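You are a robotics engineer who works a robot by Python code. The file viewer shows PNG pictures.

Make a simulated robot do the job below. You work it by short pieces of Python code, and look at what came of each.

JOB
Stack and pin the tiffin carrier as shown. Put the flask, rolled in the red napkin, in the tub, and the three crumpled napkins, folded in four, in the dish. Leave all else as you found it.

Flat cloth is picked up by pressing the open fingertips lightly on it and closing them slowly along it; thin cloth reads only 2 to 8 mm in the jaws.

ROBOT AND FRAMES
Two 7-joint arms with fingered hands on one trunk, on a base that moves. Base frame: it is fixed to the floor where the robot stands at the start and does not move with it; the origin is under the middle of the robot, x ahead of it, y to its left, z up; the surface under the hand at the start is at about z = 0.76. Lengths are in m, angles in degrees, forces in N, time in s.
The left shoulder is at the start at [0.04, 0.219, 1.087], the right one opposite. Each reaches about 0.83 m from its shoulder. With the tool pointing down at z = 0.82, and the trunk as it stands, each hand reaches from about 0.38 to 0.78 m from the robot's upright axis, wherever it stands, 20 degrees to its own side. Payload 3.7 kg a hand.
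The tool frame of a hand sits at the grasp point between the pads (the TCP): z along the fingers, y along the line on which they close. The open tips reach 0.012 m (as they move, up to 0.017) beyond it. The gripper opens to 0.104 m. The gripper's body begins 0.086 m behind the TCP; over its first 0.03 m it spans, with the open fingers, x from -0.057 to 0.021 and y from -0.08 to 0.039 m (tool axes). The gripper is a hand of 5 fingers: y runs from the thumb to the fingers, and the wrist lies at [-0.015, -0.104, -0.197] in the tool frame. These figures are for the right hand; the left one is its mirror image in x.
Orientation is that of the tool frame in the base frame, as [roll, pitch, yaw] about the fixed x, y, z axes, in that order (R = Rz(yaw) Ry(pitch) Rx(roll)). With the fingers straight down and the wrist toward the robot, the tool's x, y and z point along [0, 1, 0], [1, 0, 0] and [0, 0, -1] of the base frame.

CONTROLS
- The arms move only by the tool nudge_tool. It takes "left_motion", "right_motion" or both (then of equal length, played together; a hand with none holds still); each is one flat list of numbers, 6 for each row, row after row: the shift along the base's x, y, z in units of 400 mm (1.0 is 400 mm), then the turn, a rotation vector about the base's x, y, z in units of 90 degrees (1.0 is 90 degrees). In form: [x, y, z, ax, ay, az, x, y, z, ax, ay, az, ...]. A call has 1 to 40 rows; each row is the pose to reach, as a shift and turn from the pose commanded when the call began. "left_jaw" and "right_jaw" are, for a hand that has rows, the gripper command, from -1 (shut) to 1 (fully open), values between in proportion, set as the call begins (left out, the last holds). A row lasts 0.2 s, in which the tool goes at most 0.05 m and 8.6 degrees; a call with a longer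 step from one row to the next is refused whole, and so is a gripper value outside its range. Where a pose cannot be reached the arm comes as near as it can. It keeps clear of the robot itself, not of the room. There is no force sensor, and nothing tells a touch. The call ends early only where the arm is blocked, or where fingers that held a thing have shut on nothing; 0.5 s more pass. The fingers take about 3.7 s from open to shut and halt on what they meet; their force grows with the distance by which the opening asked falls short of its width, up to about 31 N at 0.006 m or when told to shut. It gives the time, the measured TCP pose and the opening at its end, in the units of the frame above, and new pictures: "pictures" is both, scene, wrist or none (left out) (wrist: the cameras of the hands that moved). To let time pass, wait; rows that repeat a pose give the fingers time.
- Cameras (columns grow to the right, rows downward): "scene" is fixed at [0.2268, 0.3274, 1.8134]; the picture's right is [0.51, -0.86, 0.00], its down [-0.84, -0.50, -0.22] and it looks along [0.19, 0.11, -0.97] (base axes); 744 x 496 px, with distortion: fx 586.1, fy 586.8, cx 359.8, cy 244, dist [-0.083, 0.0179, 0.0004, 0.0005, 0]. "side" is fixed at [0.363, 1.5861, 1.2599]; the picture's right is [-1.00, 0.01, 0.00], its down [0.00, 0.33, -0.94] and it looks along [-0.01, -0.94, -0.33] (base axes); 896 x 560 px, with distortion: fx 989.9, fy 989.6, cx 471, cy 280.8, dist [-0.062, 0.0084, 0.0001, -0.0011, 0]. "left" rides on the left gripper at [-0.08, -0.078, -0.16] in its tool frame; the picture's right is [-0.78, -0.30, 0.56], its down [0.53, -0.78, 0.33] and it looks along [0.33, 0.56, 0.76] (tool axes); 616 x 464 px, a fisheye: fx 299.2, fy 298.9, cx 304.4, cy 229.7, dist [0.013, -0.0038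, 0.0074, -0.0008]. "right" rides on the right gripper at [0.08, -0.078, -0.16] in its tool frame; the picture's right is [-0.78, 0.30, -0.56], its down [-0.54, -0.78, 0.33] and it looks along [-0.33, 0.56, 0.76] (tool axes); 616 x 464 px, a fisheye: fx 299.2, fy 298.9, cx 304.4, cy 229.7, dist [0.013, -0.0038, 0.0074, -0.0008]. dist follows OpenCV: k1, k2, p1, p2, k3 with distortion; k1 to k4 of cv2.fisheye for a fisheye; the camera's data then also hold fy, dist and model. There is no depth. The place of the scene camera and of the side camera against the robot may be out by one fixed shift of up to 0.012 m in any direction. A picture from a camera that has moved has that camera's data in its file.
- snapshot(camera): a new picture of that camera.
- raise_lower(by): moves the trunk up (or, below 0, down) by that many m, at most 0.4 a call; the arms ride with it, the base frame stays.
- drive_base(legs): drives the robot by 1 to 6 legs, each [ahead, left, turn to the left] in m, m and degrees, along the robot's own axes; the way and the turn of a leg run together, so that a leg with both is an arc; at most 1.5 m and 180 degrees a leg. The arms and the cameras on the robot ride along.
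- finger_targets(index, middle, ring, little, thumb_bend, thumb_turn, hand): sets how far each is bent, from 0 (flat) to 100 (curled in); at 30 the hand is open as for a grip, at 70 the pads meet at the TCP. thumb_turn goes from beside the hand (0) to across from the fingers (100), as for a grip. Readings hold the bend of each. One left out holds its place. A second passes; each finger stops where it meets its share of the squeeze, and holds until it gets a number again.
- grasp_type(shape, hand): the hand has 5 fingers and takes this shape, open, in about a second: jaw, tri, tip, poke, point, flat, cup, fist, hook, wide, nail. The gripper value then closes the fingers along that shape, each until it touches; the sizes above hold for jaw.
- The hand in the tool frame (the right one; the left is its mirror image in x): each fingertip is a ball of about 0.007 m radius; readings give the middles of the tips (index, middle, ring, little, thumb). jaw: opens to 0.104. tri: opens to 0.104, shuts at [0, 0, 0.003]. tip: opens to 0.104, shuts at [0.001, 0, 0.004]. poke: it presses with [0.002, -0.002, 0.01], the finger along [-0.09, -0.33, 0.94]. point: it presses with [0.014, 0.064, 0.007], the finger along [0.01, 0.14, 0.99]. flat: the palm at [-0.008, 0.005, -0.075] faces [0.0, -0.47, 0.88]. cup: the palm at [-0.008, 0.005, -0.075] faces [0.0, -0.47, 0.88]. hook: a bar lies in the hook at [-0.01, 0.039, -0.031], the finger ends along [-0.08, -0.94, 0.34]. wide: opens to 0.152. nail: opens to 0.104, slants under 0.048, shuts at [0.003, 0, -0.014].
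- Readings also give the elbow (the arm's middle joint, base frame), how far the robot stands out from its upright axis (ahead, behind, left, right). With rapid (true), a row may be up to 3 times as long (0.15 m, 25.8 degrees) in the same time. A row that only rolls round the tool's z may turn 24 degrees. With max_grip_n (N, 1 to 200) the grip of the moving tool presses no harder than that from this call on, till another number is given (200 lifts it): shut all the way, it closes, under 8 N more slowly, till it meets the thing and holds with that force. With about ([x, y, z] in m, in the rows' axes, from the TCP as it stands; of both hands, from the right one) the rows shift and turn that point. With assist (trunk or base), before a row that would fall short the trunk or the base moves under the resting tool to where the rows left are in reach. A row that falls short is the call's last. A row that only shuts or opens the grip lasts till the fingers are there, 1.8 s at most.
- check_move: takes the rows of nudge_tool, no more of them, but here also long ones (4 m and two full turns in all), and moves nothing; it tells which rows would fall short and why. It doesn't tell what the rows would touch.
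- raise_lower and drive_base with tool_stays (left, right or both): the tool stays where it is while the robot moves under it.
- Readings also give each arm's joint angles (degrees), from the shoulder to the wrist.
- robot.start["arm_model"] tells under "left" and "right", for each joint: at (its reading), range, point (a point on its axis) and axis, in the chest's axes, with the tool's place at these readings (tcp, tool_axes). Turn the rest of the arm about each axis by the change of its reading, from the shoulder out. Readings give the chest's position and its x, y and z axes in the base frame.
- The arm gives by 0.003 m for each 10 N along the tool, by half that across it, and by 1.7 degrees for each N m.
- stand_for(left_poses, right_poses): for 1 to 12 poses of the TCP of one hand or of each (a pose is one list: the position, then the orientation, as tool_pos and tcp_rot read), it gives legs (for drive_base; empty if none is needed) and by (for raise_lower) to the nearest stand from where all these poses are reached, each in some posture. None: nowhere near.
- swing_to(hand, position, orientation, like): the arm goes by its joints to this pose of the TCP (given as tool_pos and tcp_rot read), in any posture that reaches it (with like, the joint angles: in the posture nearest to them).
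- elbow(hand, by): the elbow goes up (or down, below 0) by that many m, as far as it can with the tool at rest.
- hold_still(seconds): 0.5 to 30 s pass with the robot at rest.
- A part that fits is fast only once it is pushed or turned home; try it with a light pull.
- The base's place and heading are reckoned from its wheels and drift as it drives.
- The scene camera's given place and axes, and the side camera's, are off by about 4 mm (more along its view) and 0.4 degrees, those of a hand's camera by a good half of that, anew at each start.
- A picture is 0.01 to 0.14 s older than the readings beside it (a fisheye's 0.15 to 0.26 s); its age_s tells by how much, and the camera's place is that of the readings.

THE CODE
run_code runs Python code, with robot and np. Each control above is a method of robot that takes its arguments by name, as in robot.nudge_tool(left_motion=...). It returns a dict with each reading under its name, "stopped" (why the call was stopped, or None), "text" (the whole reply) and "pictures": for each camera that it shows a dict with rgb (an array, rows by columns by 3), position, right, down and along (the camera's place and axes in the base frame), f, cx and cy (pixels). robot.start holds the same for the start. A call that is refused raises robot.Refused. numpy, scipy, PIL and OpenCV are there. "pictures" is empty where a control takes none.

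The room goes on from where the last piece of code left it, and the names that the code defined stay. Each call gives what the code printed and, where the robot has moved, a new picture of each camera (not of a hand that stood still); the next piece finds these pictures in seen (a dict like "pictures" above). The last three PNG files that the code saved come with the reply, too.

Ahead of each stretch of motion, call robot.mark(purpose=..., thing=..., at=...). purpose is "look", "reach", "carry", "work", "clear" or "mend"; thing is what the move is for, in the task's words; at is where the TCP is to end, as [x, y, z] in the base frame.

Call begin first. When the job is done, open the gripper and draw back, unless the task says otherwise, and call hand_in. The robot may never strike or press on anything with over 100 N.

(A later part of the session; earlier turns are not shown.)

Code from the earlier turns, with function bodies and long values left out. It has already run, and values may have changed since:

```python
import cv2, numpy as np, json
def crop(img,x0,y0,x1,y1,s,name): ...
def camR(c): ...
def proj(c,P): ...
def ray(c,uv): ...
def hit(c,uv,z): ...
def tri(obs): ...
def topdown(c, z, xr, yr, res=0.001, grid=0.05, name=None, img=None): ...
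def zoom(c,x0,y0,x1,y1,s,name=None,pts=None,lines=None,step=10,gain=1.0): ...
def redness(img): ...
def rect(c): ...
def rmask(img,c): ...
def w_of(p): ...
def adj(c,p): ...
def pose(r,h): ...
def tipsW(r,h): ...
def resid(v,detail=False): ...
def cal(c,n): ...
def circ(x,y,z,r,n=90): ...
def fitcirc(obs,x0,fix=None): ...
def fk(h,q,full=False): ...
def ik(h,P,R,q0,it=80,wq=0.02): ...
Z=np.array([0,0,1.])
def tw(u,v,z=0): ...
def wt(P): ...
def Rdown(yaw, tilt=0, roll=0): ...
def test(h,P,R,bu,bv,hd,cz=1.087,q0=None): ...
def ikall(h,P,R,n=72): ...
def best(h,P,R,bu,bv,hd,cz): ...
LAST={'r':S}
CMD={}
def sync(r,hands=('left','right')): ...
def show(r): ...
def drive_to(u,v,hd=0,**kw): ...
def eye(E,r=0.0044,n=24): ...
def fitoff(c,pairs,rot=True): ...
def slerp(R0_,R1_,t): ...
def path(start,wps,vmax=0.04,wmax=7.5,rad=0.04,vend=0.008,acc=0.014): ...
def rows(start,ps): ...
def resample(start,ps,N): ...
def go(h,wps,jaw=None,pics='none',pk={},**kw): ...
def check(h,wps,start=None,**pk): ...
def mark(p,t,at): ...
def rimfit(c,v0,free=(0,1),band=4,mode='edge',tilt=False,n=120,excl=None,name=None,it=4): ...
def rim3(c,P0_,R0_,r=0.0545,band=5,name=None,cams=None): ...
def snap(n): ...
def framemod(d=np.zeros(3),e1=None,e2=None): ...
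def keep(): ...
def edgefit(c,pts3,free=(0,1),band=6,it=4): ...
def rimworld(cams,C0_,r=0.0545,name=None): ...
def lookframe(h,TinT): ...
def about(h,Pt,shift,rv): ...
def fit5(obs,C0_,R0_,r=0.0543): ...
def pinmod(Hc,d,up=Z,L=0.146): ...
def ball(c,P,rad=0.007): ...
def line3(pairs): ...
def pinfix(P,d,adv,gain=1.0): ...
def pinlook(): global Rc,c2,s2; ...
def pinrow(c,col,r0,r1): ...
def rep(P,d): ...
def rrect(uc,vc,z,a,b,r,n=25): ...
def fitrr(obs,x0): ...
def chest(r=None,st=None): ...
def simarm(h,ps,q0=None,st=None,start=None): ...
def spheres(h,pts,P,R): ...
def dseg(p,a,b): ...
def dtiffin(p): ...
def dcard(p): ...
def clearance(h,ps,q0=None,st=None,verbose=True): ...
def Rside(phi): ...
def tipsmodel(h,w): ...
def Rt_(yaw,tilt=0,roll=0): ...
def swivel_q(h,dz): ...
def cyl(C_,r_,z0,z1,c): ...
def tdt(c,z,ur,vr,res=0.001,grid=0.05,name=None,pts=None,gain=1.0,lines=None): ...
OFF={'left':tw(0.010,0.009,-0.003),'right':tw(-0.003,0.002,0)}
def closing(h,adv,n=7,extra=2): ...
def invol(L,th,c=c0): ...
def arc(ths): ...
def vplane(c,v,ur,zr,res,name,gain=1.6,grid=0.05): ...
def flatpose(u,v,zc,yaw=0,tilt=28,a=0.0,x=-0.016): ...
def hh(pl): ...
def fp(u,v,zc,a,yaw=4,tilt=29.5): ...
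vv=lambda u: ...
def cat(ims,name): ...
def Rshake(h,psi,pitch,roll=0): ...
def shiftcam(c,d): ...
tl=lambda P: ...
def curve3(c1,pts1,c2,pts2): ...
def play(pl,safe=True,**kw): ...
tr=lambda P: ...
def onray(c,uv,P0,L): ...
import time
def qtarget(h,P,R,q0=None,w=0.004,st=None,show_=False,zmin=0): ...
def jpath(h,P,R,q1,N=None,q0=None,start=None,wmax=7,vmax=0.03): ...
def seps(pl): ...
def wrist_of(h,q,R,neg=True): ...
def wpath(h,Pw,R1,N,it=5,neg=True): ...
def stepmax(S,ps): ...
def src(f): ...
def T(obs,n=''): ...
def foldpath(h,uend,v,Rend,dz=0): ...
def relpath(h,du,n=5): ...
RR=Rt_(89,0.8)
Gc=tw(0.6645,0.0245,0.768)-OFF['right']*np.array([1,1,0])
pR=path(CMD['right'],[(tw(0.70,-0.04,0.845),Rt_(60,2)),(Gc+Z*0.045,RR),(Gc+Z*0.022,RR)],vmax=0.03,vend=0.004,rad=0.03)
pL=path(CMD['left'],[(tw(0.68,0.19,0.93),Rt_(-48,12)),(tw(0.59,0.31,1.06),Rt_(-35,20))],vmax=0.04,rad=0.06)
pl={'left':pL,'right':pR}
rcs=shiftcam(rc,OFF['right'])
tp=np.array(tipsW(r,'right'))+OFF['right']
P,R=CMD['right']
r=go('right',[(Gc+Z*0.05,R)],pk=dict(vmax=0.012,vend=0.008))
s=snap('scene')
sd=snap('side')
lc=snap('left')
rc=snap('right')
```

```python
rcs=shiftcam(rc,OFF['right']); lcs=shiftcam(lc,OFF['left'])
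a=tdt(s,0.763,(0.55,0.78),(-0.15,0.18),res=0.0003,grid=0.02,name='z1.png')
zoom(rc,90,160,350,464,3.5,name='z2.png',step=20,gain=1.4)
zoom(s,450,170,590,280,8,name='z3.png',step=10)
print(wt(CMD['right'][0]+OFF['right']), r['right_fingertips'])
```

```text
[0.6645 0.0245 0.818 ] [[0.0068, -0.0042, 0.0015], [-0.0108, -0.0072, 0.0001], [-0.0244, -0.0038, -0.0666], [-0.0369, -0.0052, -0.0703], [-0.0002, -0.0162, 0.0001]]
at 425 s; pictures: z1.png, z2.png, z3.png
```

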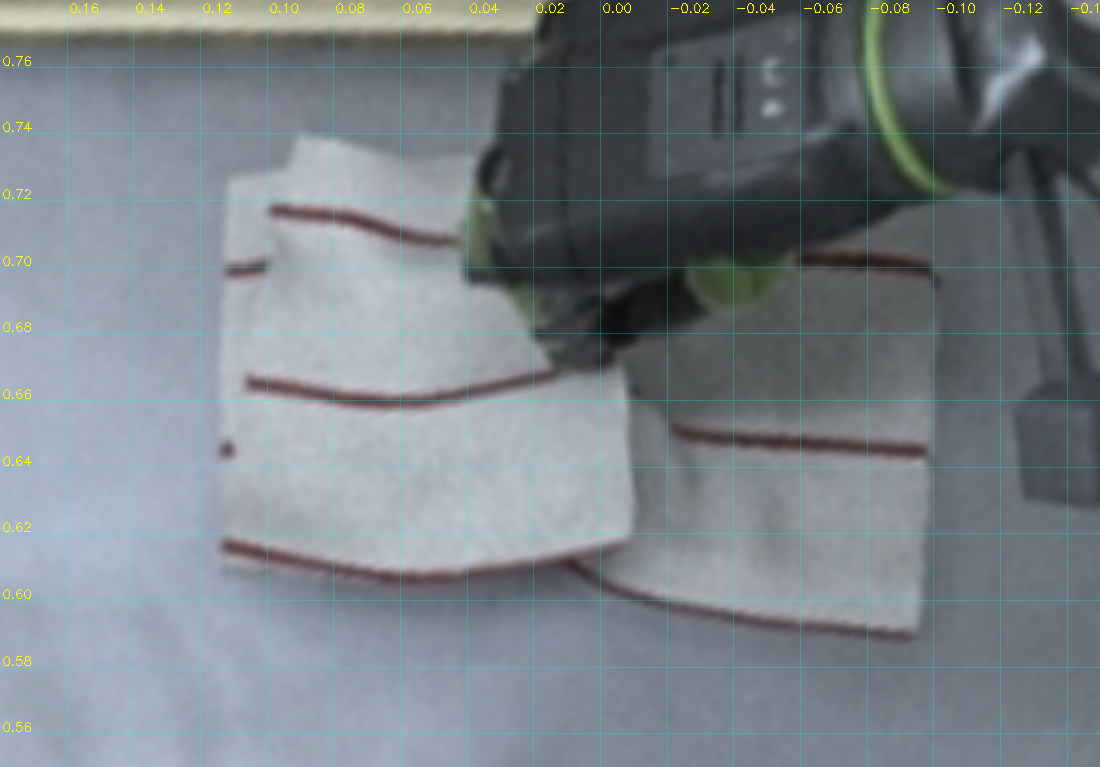

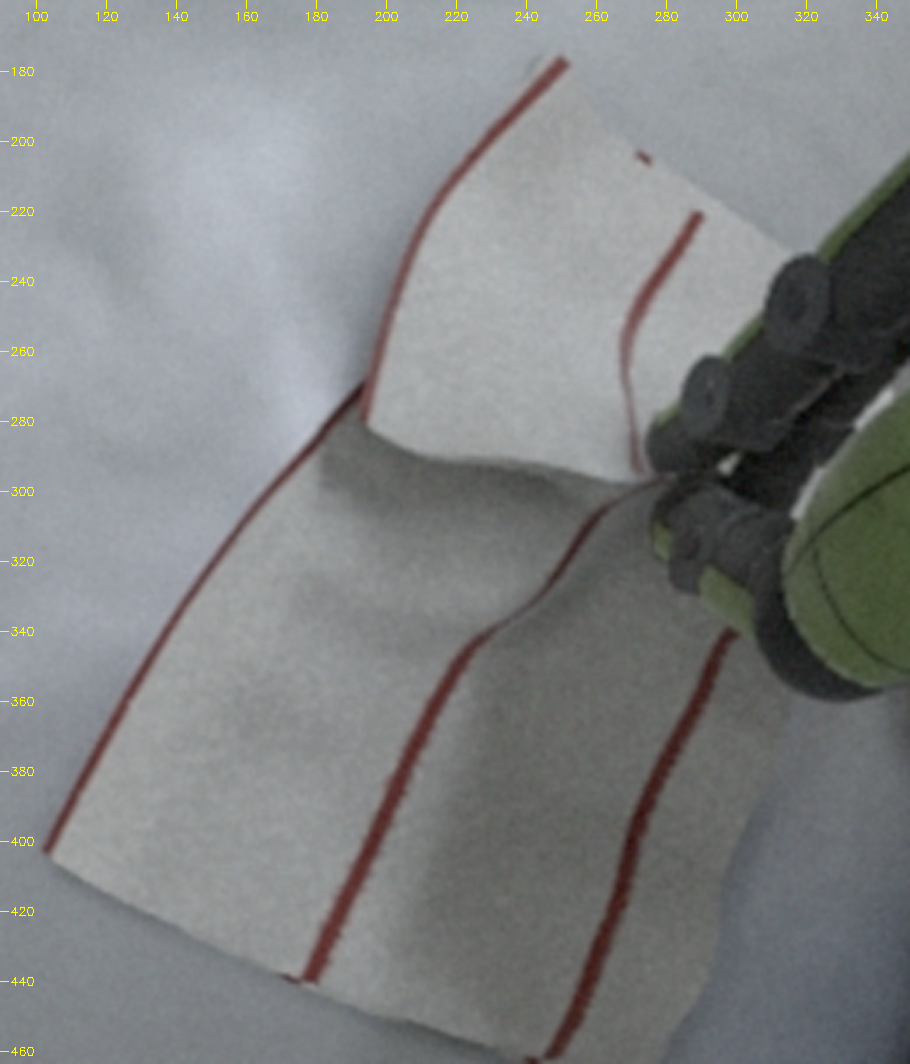

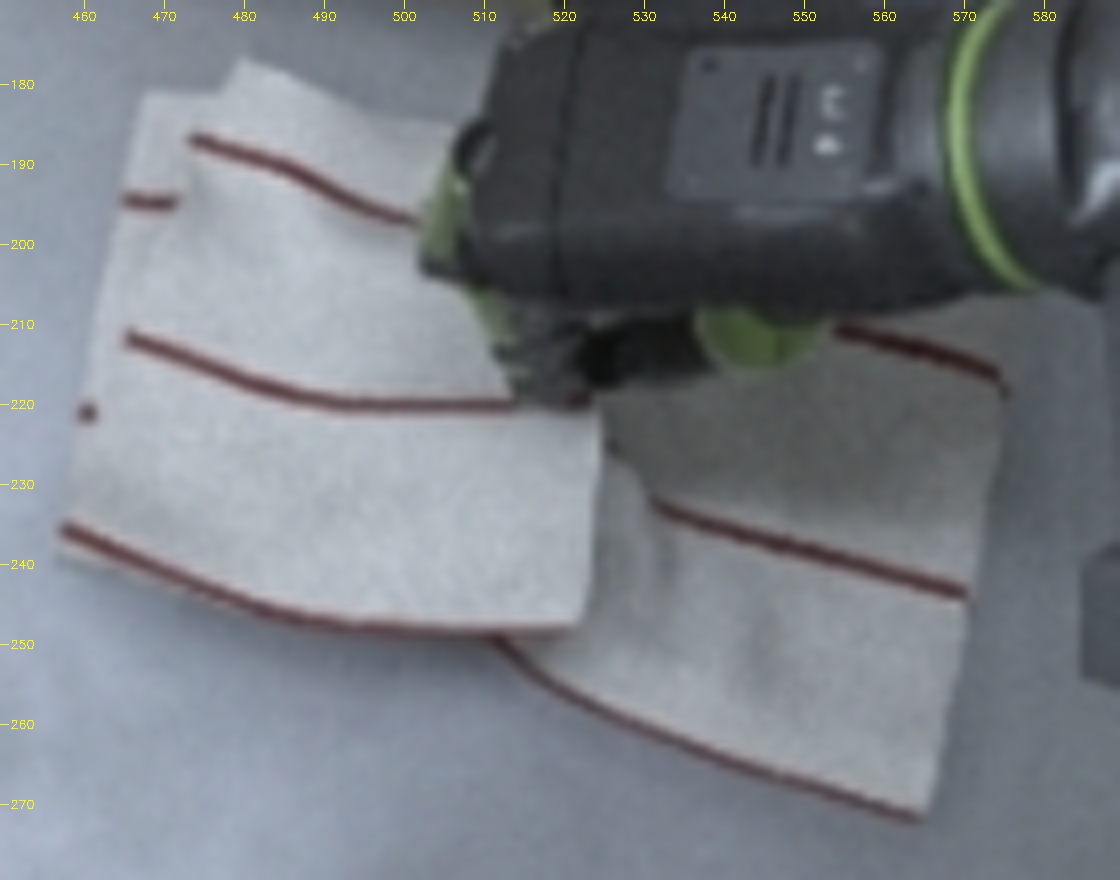

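```python
P,R=CMD['right']
mark('mend','white napkin (take the ridge again, both layers)',P+tw(0,0.004,-0.048))
r=go('right',[(P+tw(0,0.008,-0.018),R)],pk=dict(vmax=0.008,vend=0.004),quiet=True)
P,R=CMD['right']
r=play({'right':[(P+tw(0,-0.0022*k,0),R) for k in range(1,8)]},jaw={'right':0.044/0.052-1})
time.sleep(0.4)
s=snap('scene'); sd=snap('side'); lc=snap('left'); rc=snap('right')
rcs=shiftcam(rc,OFF['right']); lcs=shiftcam(lc,OFF['left'])
tp=np.array(tipsW(r,'right'))+OFF['right']; print([wt(p).round(4).tolist() for p in tp])
tdt(s,0.763,(0.55,0.78),(-0.15,0.18),res=0.0003,grid=0.02,name='z1.png')
zoom(rc,90,140,350,464,3.2,name='z2.png',step=20,gain=1.4)
zoom(sd,200,200,380,360,6,name='z3.png',step=20,gain=1.3)
```

```text
t=428.7 stopped=None base=[0.0923, 0.3099, 28.3] chest z=1.210
  left [0.4629, 0.4802, 1.0596] [160.2, 0.0, 73.6] w=0.0300 jaw q [75, 36, -74, 133, 41, -66, 54] elbow(uvz) [0.41 0.7  1.15]
  right [0.6295, 0.2281, 0.7989] [179.0, 0.1, -162.6] w=0.0445 tri q [70, 64, -103, 82, 131, -46, -88] elbow(uvz) [ 0.46 -0.2   1.15]
[[0.6571, 0.0458, 0.7959], [0.6749, 0.0451, 0.7956], [0.6902, 0.0074, 0.8535], [0.7007, 0.0063, 0.8607], [0.6643, -0.013, 0.7944]]
at 429 s; pictures: scene, right, side, z1.png, z2.png, z3.png
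```

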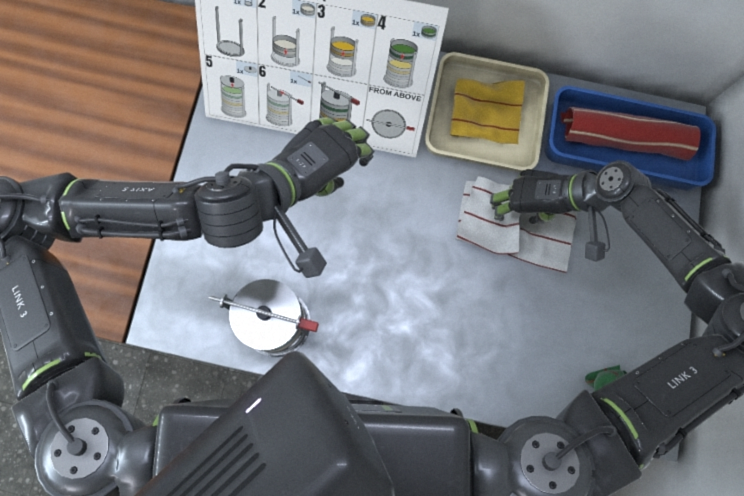

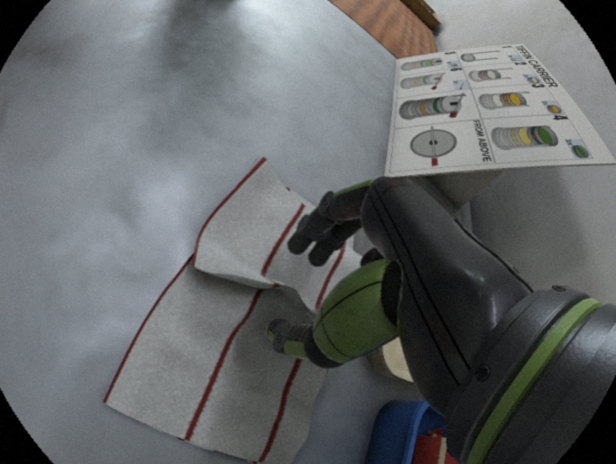

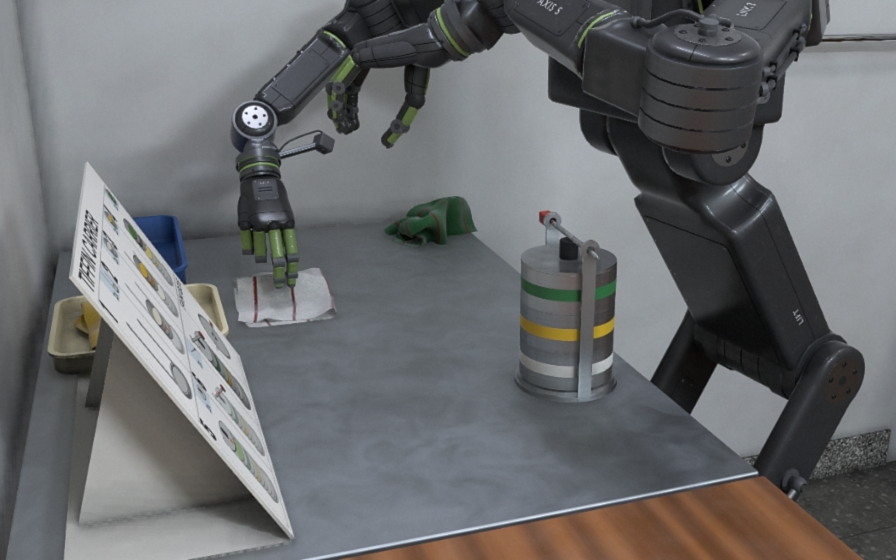

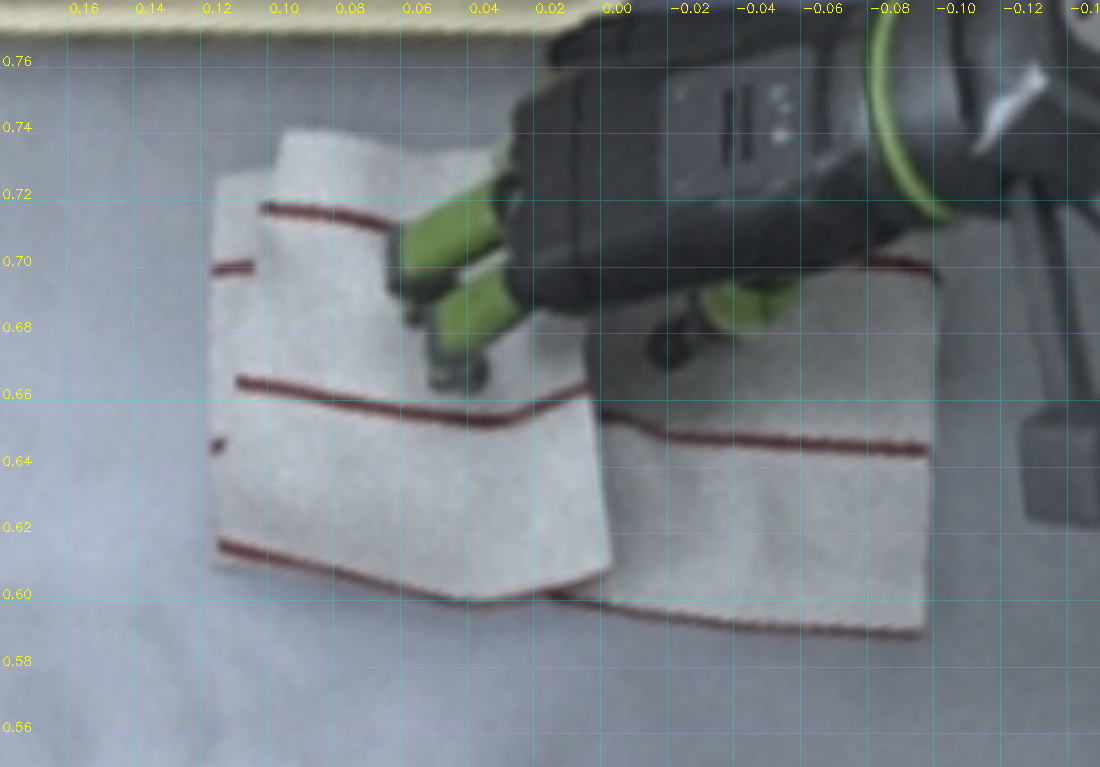

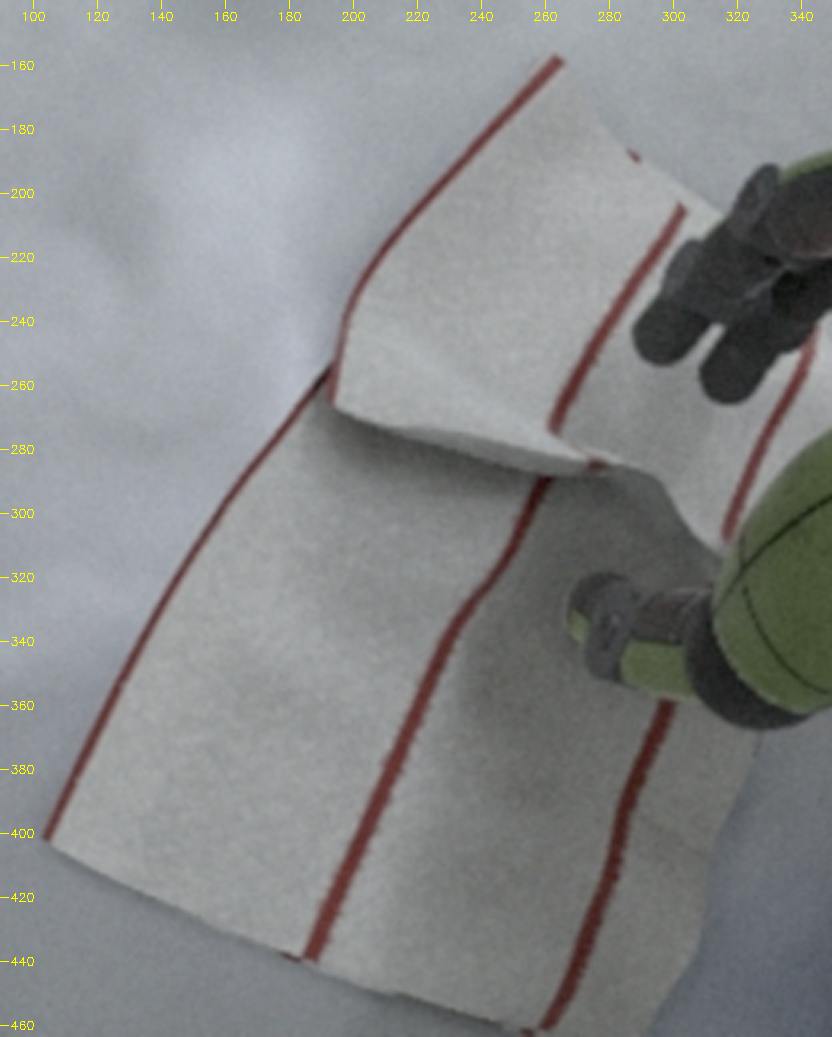

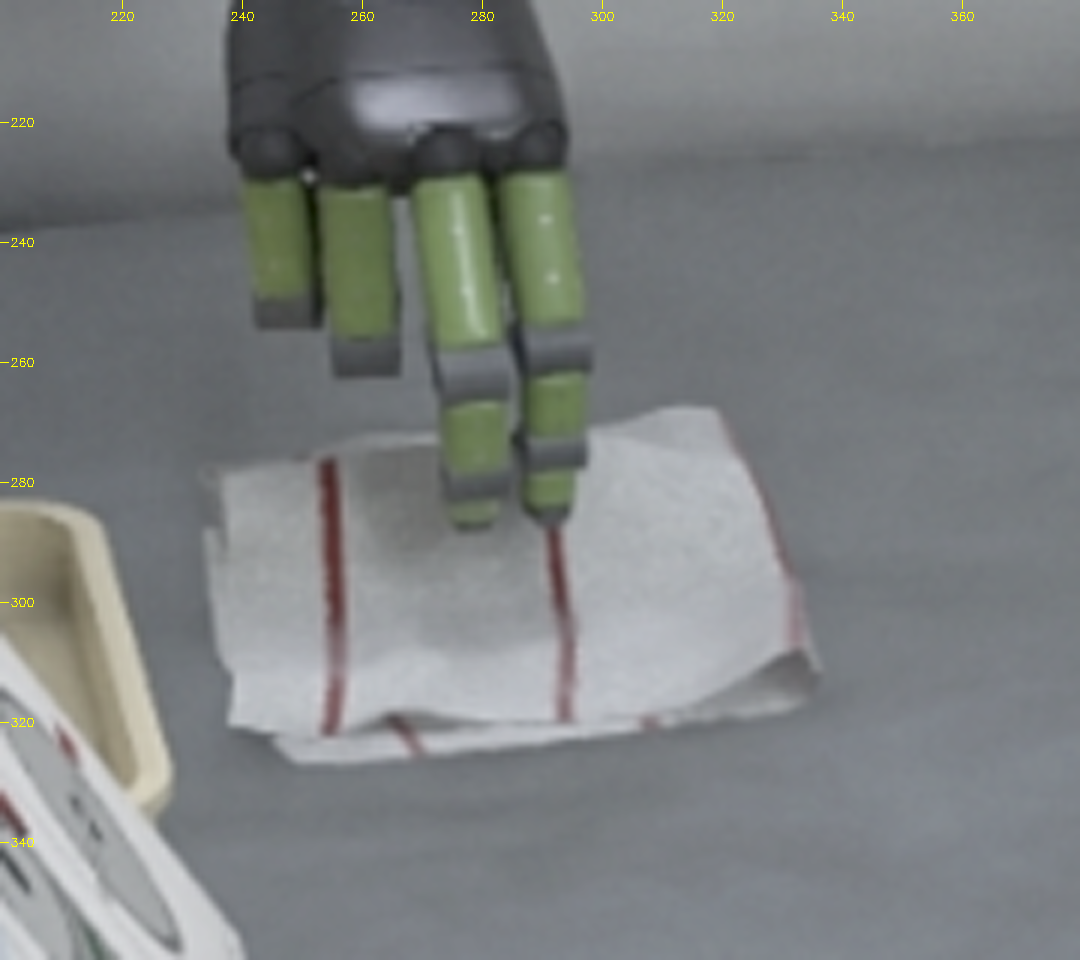

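```python
zoom(s,450,170,590,280,8,name='z1.png',step=10)
zoom(lc,410,130,560,280,7,name='z2.png',step=10,gain=1.2)
zoom(rc,170,220,330,330,7,name='z3.png',step=10,gain=1.6)
```

```text
at 429 s; pictures: z1.png, z2.png, z3.png
```

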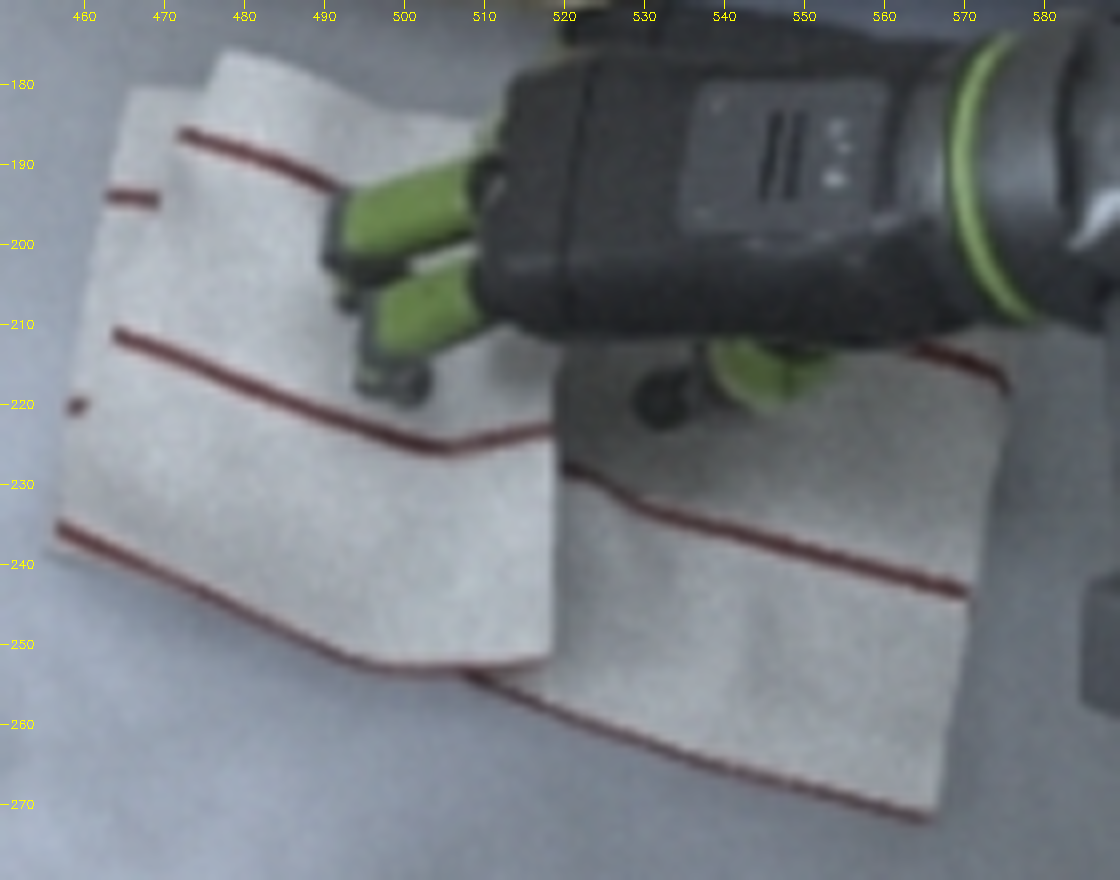

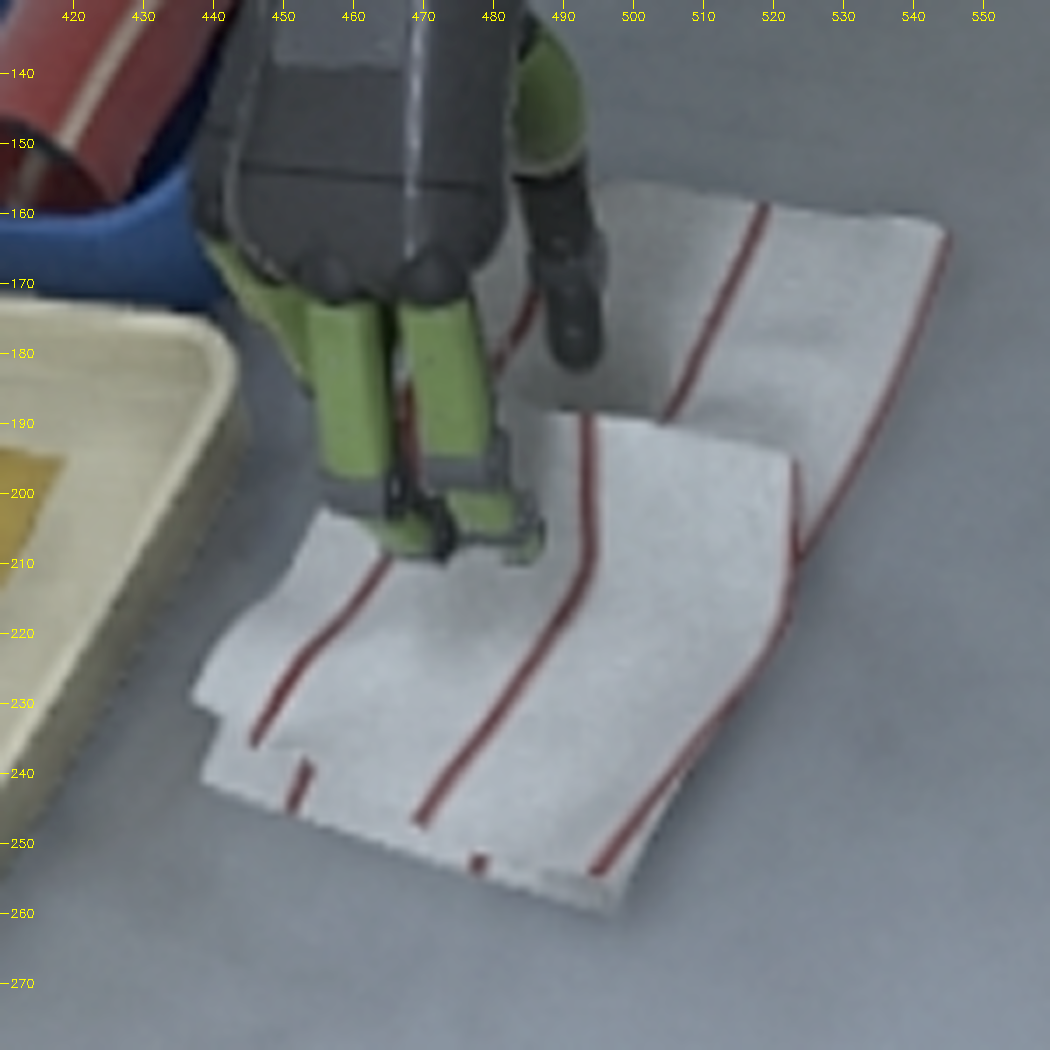

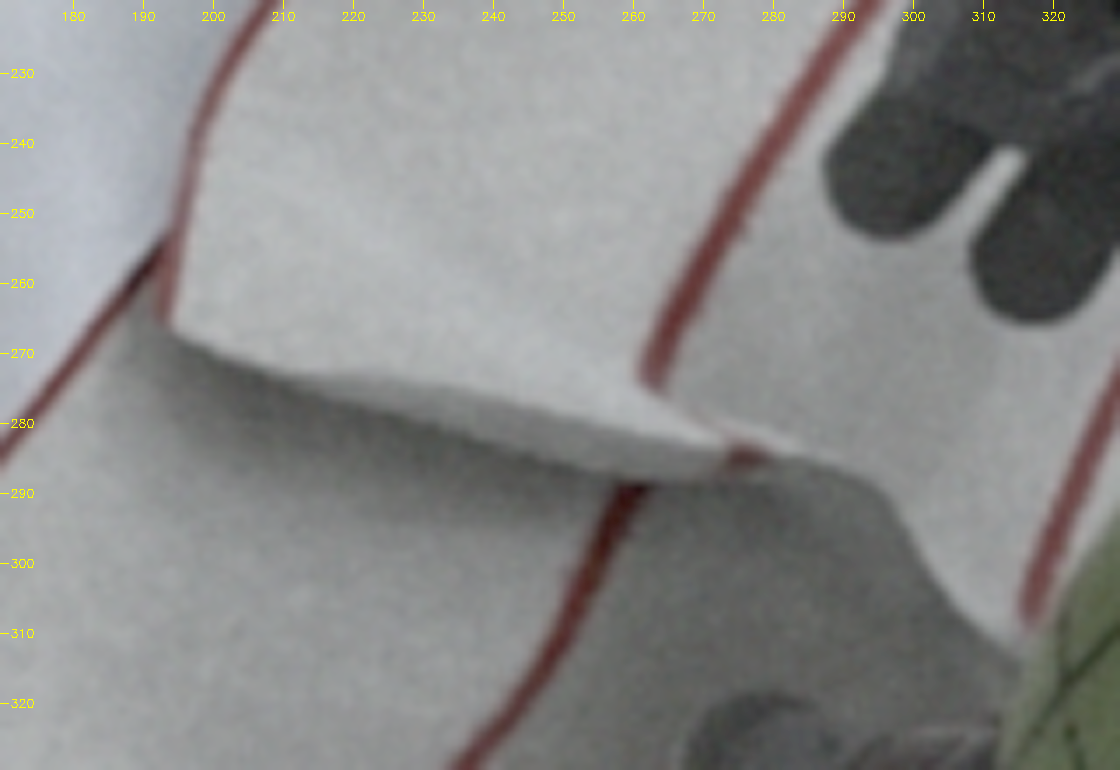

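```python
pts=[T([(s,(464,211)),(lcs,(469.5,247.5)),(rcs,(303,204))],'left end'),
T([(s,(504,225.5)),(lcs,(493.5,210)),(rcs,(263,273))],'base left'),
T([(s,(518.5,223)),(lcs,(493.5,188.5)),(rcs,(276,284))],'apex'),
T([(s,(570.5,243.5)),(lcs,(519,158.5)),(rcs,(186,440))],'right end')]
for P_,d in curve3(rcs,[(260,290),(255,300),(249,312),(240,324),(228,340),(214,372)],s,[(510,226),(520,228),(524,229.5),(529,233),(545,237),(570,243.5)]): print(wt(P_).round(4),round(d,1))
T([(s,(518,252)),(lcs,(523,195)),(rcs,(193,266))],'apex at crease')
T([(s,(456.5,235)),(lcs,(494.5,254.5)),(rcs,(265,157))],'left end at crease')
T([(s,(565.5,272)),(lcs,(545,163)),(rcs,(104,402))],'right end at crease')
```

```text
left end [0.665  0.1087 0.7614] [[-0.2, 0.8], [-0.0, 0.1], [1.6, 0.8]]
base left [0.6529 0.029  0.7633] [[0.7, 0.6], [-0.1, 0.6], [1.5, -0.3]]
apex [0.6517 0.0105 0.798 ] [[0.6, 0.8], [-0.1, 0.6], [2.5, -0.0]]
right end [ 0.644  -0.1001  0.7638] [[1.1, 0.8], [-0.4, 0.2], [1.4, -2.1]]
[ 0.6392 -0.0018  0.8047] 0.0
[ 0.643  -0.0044  0.7928] 0.0
[ 0.6479 -0.0081  0.7769] 0.0
[ 0.6485 -0.0158  0.7674] 0.1
[ 0.6202 -0.0428  0.8424] 1.2
[ 0.6196 -0.0569  0.8426] 1.1
apex at crease [0.6029 0.0001 0.7814] [[0.5, 0.6], [0.2, 0.4], [2.7, -0.1]]
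left end at crease [0.6119 0.1156 0.7756] [[0.2, 1.1], [0.1, 0.4], [2.5, 0.6]]
right end at crease [ 0.5895 -0.098   0.7617] [[1.0, 0.4], [-0.0, 0.1], [1.5, -2.1]]
at 429 s; pictures: none, as the robot has not moved
```

```python
P,R=CMD['right']
Rg=Rt_(89,0.0)
Gc2=tw(0.6645,0.0095,0.768)-OFF['right']*np.array([1,1,0])
A=Gc2.copy(); A[2]=P[2]-0.002
ps=[(P+(A-P)*k/3,slerp(R,Rg,k/3)) for k in (1,2,3)]+path((A,Rg),[(Gc2,Rg)],vmax=0.008,vend=0.003)
r=play({'right':ps},jaw={'right':0.027/0.052-1})
tp=np.array(tipsW(r,'right'))+OFF['right']; print([wt(p).round(4).tolist() for p in tp])
time.sleep(0.3)
s=snap('scene'); rc=snap('right'); lc=snap('left')
tdt(s,0.763,(0.55,0.78),(-0.15,0.18),res=0.0003,grid=0.02,name='z1.png')
zoom(rc,90,100,380,464,2.8,name='z2.png',step=20,gain=1.4)
```

```text
t=430.6 stopped=None base=[0.0922, 0.3099, 28.3] chest z=1.210
  left [0.4618, 0.4806, 1.0602] [160.2, 0.0, 73.6] w=0.0300 jaw q [75, 36, -74, 133, 41, -66, 54] elbow(uvz) [0.41 0.7  1.15]
  right [0.632, 0.2218, 0.7723] [179.9, 0.2, -162.8] w=0.0274 tri q [67, 62, -104, 78, 134, -45, -93] elbow(uvz) [ 0.46 -0.19  1.14]
[[0.6582, 0.0293, 0.7685], [0.6753, 0.0294, 0.7689], [0.6904, 0.0015, 0.8271], [0.7026, 0.0003, 0.8343], [0.6648, -0.0109, 0.7691]]
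at 431 s; pictures: scene, right, side, z1.png, z2.png
```

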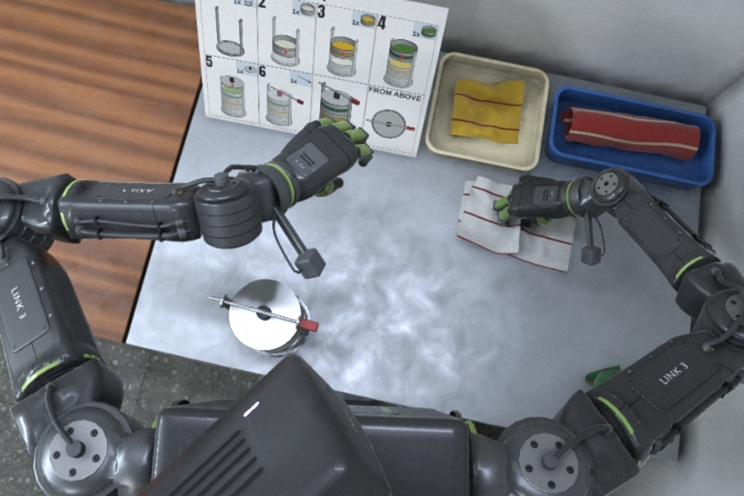

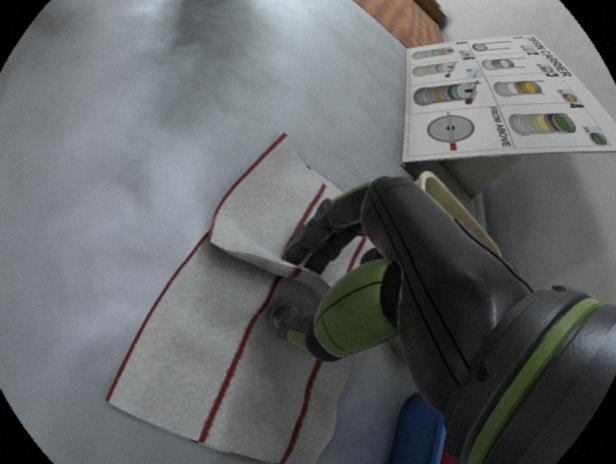

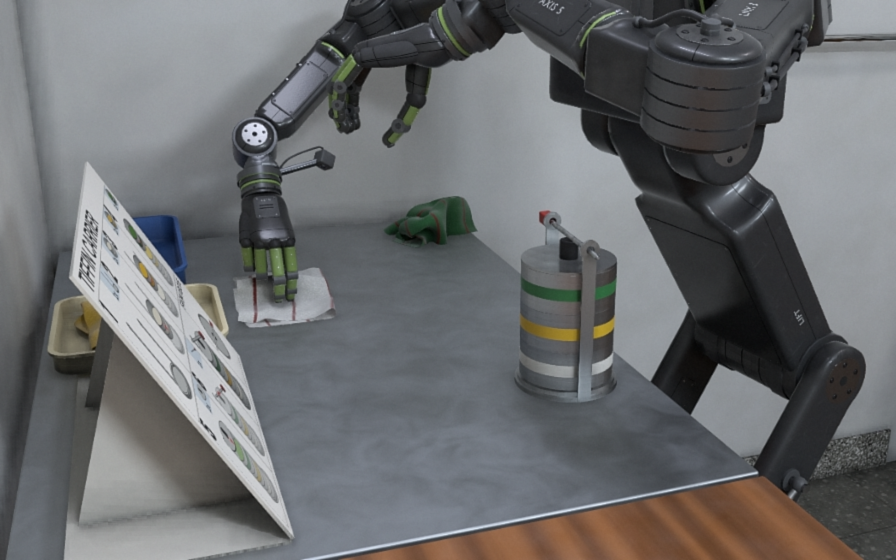

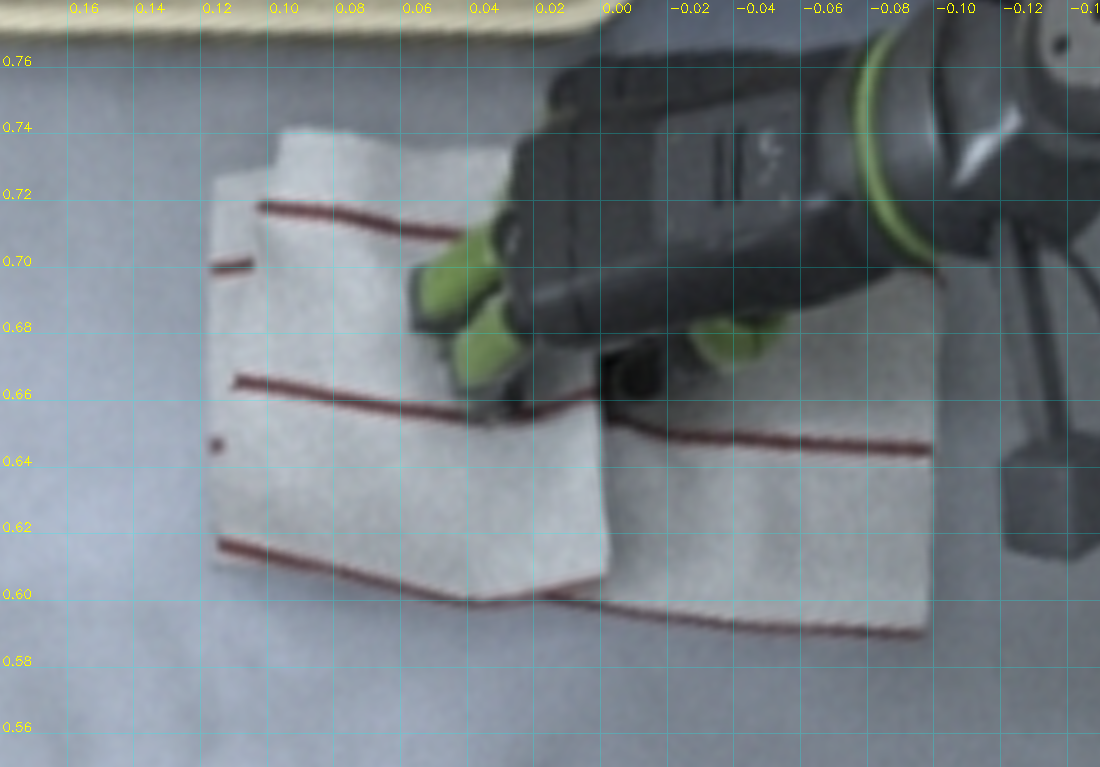

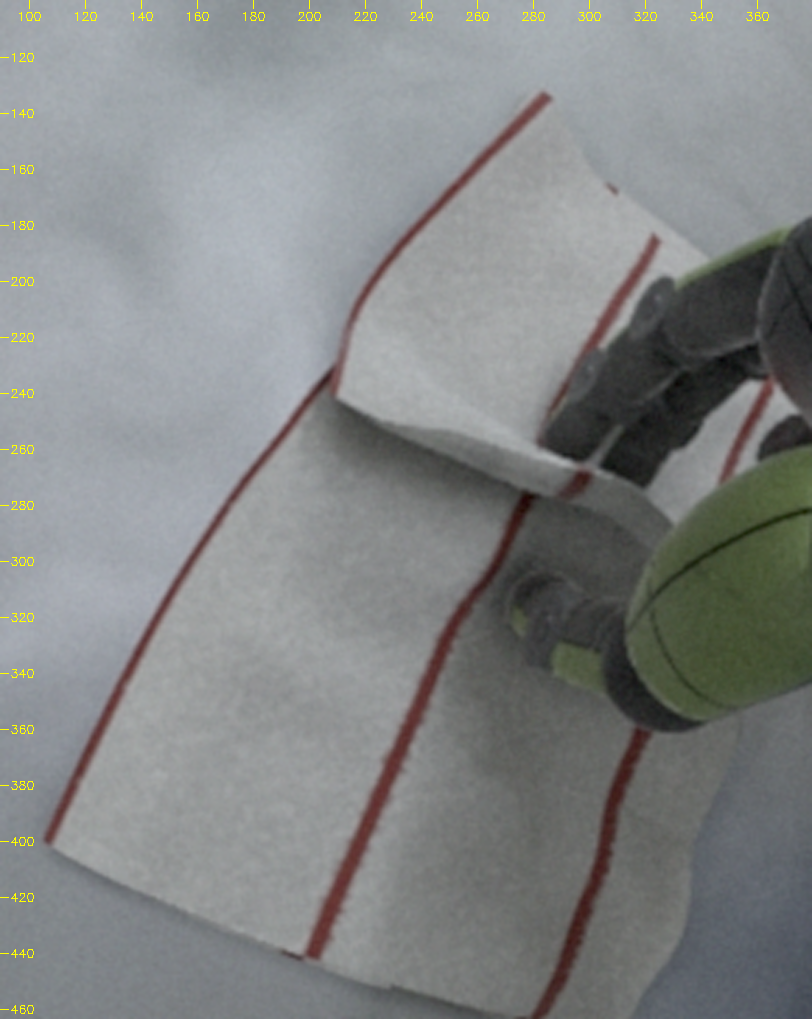

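```python
r=play({'right':closing('right',0.009,n=5,extra=2)},jaw={'right':-1},max_grip_n=20)
print(r['right_fingertips'])
P,R=CMD['right']
mark('work','white napkin (second fold)',P+Z*0.14)
r=go('right',[(P+Z*0.06,R)],pk=dict(vmax=0.012,vend=0.008))
print(r['right_fingertips'])
time.sleep(0.2)
s=snap('scene'); sd=snap('side'); lc=snap('left'); rc=snap('right')
tdt(s,0.763,(0.55,0.78),(-0.15,0.18),res=0.0003,grid=0.02,name='z1.png')
zoom(sd,200,190,380,350,6,name='z2.png',step=20,gain=1.3)
zoom(rc,90,140,380,464,3,name='z3.png',step=20,gain=1.4)
```

```text
t=432.5 stopped=None base=[0.0923, 0.3099, 28.3] chest z=1.210
  left [0.4621, 0.4807, 1.06] [160.2, 0.0, 73.6] w=0.0300 jaw q [75, 36, -74, 133, 41, -66, 54] elbow(uvz) [0.41 0.7  1.15]
  right [0.6303, 0.2306, 0.7727] [-180.0, 0.5, -162.8] w=0.0000 tri q [68, 62, -104, 78, 133, -44, -91] elbow(uvz) [ 0.46 -0.19  1.14]
[[0.0068, 0.0007, 0.0039], [-0.0082, 0.0014, 0.0037], [-0.025, -0.0067, -0.0578], [-0.0361, -0.0089, -0.0639], [-0.0014, -0.0123, 0.0035]]
!! stopped in row 5 (right hand): the arm was blocked; the commanded pose is now the measured one {'right': np.float64(0.026139997251310772)}

t=434.3 stopped=stopped in row 5 (right hand): the arm was blocked; the commanded pose is now the measured one base=[0.0923, 0.3099, 28.3] chest z=1.210
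  left [0.4631, 0.4802, 1.0595] [160.3, 0.0, 73.6] w=0.0300 jaw q [75, 36, -74, 133, 41, -66, 54] elbow(uvz) [0.41 0.7  1.15]
  right [0.6288, 0.2282, 0.8019] [179.9, 0.2, -162.7] w=0.0000 tri q [71, 65, -104, 83, 130, -46, -87] elbow(uvz) [ 0.46 -0.2   1.16]
Traceback (most recent call last):
  File "code14", line 67, in go
    return play({h:path(CMD[h],wps,**pk)},jaw={h:jaw},pics=pics,**kw)
  File "code130", line 8, in play
    return _play2(pl,**kw)
  File "code29", line 10, in play
    return _play(pl,jaw=jaw,pics=pics,stretch=stretch,quiet=quiet,**kw)
  File "code14", line 63, in play
    print('!!',r['stopped'],err); print(r['text'].split('time_s')[0]); sync(r,pl.keys()); show(r); raise RuntimeError('stopped')
                                                                                                   ^^^^^^^^^^^^^^^^^^^^^^^^^^^^^
RuntimeError: stopped
at 434 s; pictures: scene, right, side
```

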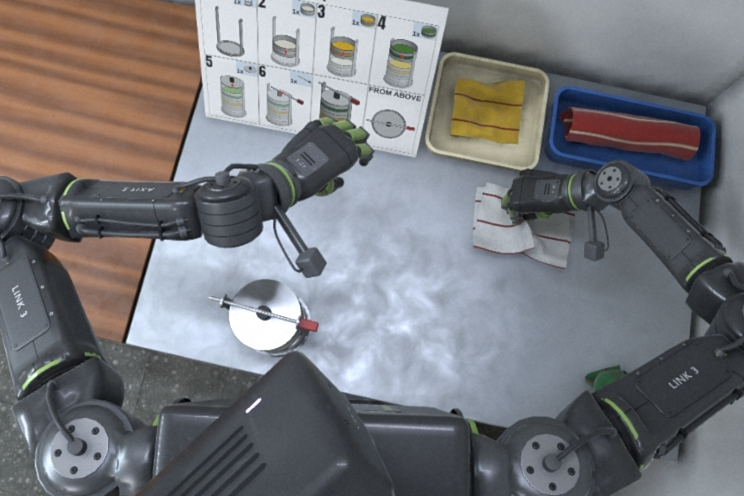

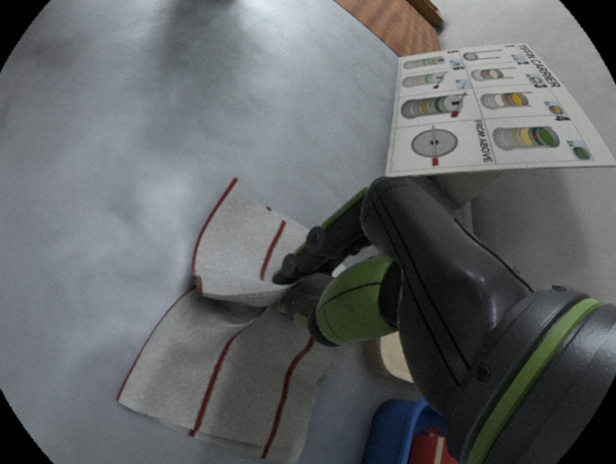

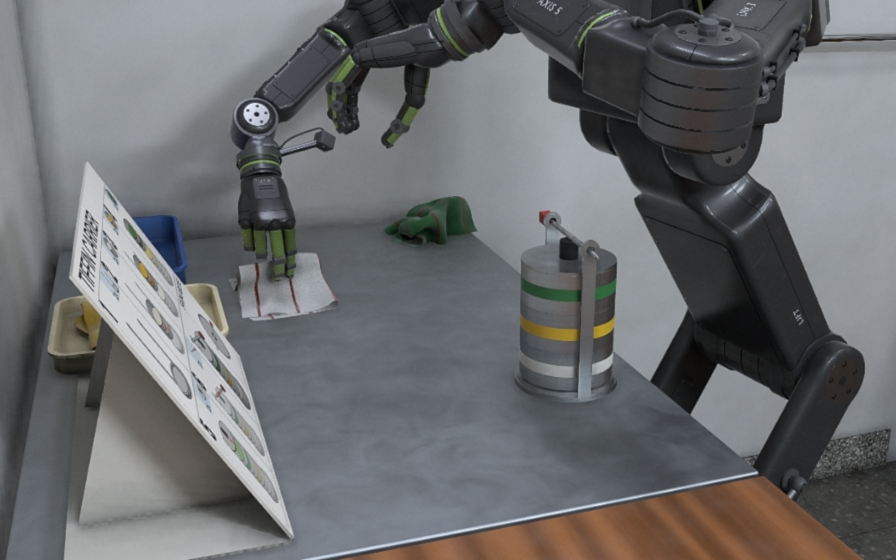

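```python
r=LAST['r']; print(r['text'])
s=snap('scene'); sd=snap('side'); lc=snap('left'); rc=snap('right')
tdt(s,0.763,(0.55,0.78),(-0.15,0.18),res=0.0003,grid=0.02,name='z1.png')
cat([zoom(sd,200,190,380,350,5,step=20,gain=1.3),zoom(lc,420,130,560,270,5,step=20,gain=1.2)],'z2.png')
zoom(rc,90,140,400,464,3,name='z3.png',step=20,gain=1.6)
```

```text
time_s: 434.3
left_tool_pos: [0.4631, 0.4802, 1.0595]
left_tcp_rot: [160.3, 0.0, 73.6]
left_grip_width: 0.03
left_shape: jaw
left_bend: [59.0, 59.0, 58.0, 59.0, 58.0, 100.0]
left_fingertips: [[-0.0053, 0.0223, 0.0032], [0.011, 0.022, 0.0046], [0.0277, 0.0232, 0.0003], [0.0424, 0.0246, -0.0121], [-0.0005, -0.0235, 0.0031]]
left_joint angles: [75.2, 36.5, -74.5, 133.2, 41.3, -66.0, 54.5]
left_elbow: [0.1721, 0.7949, 1.1481]
right_tool_pos: [0.6288, 0.2282, 0.8019]
right_tcp_rot: [179.9, 0.2, -162.7]
right_grip_width: 0.0
right_shape: tri
right_bend: [71.0, 71.0, 100.0, 100.0, 68.0, 100.0]
right_fingertips: [[0.0094, -0.0015, 0.0037], [-0.0079, 0.0024, 0.0055], [-0.0249, -0.004, -0.0657], [-0.0374, -0.0062, -0.0712], [-0.0011, -0.0108, 0.0031]]
right_joint angles: [71.0, 64.7, -103.8, 83.2, 129.7, -46.1, -86.6]
right_elbow: [0.4948, -0.0432, 1.1561]
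right joints allow a turn about the tool's z of: [30.0, -120.0]
trunk travel left (down, up): [-0.447, 0.024]
robot x, y, heading: [0.0923, 0.3099, 28.3]
stands out: [0.5, 0.31, 0.46, 0.56]
chest position: [0.0993, 0.3072, 1.2098]
chest axes: [[0.8791, 0.4766, -0.0022], [-0.4766, 0.8791, 0.0011], [0.0025, 0.0, 1.0]]
stopped in row 5 (right hand): the arm was blocked; the commanded pose is now the measured one
at 434 s; pictures: z1.png, z2.png, z3.png
```

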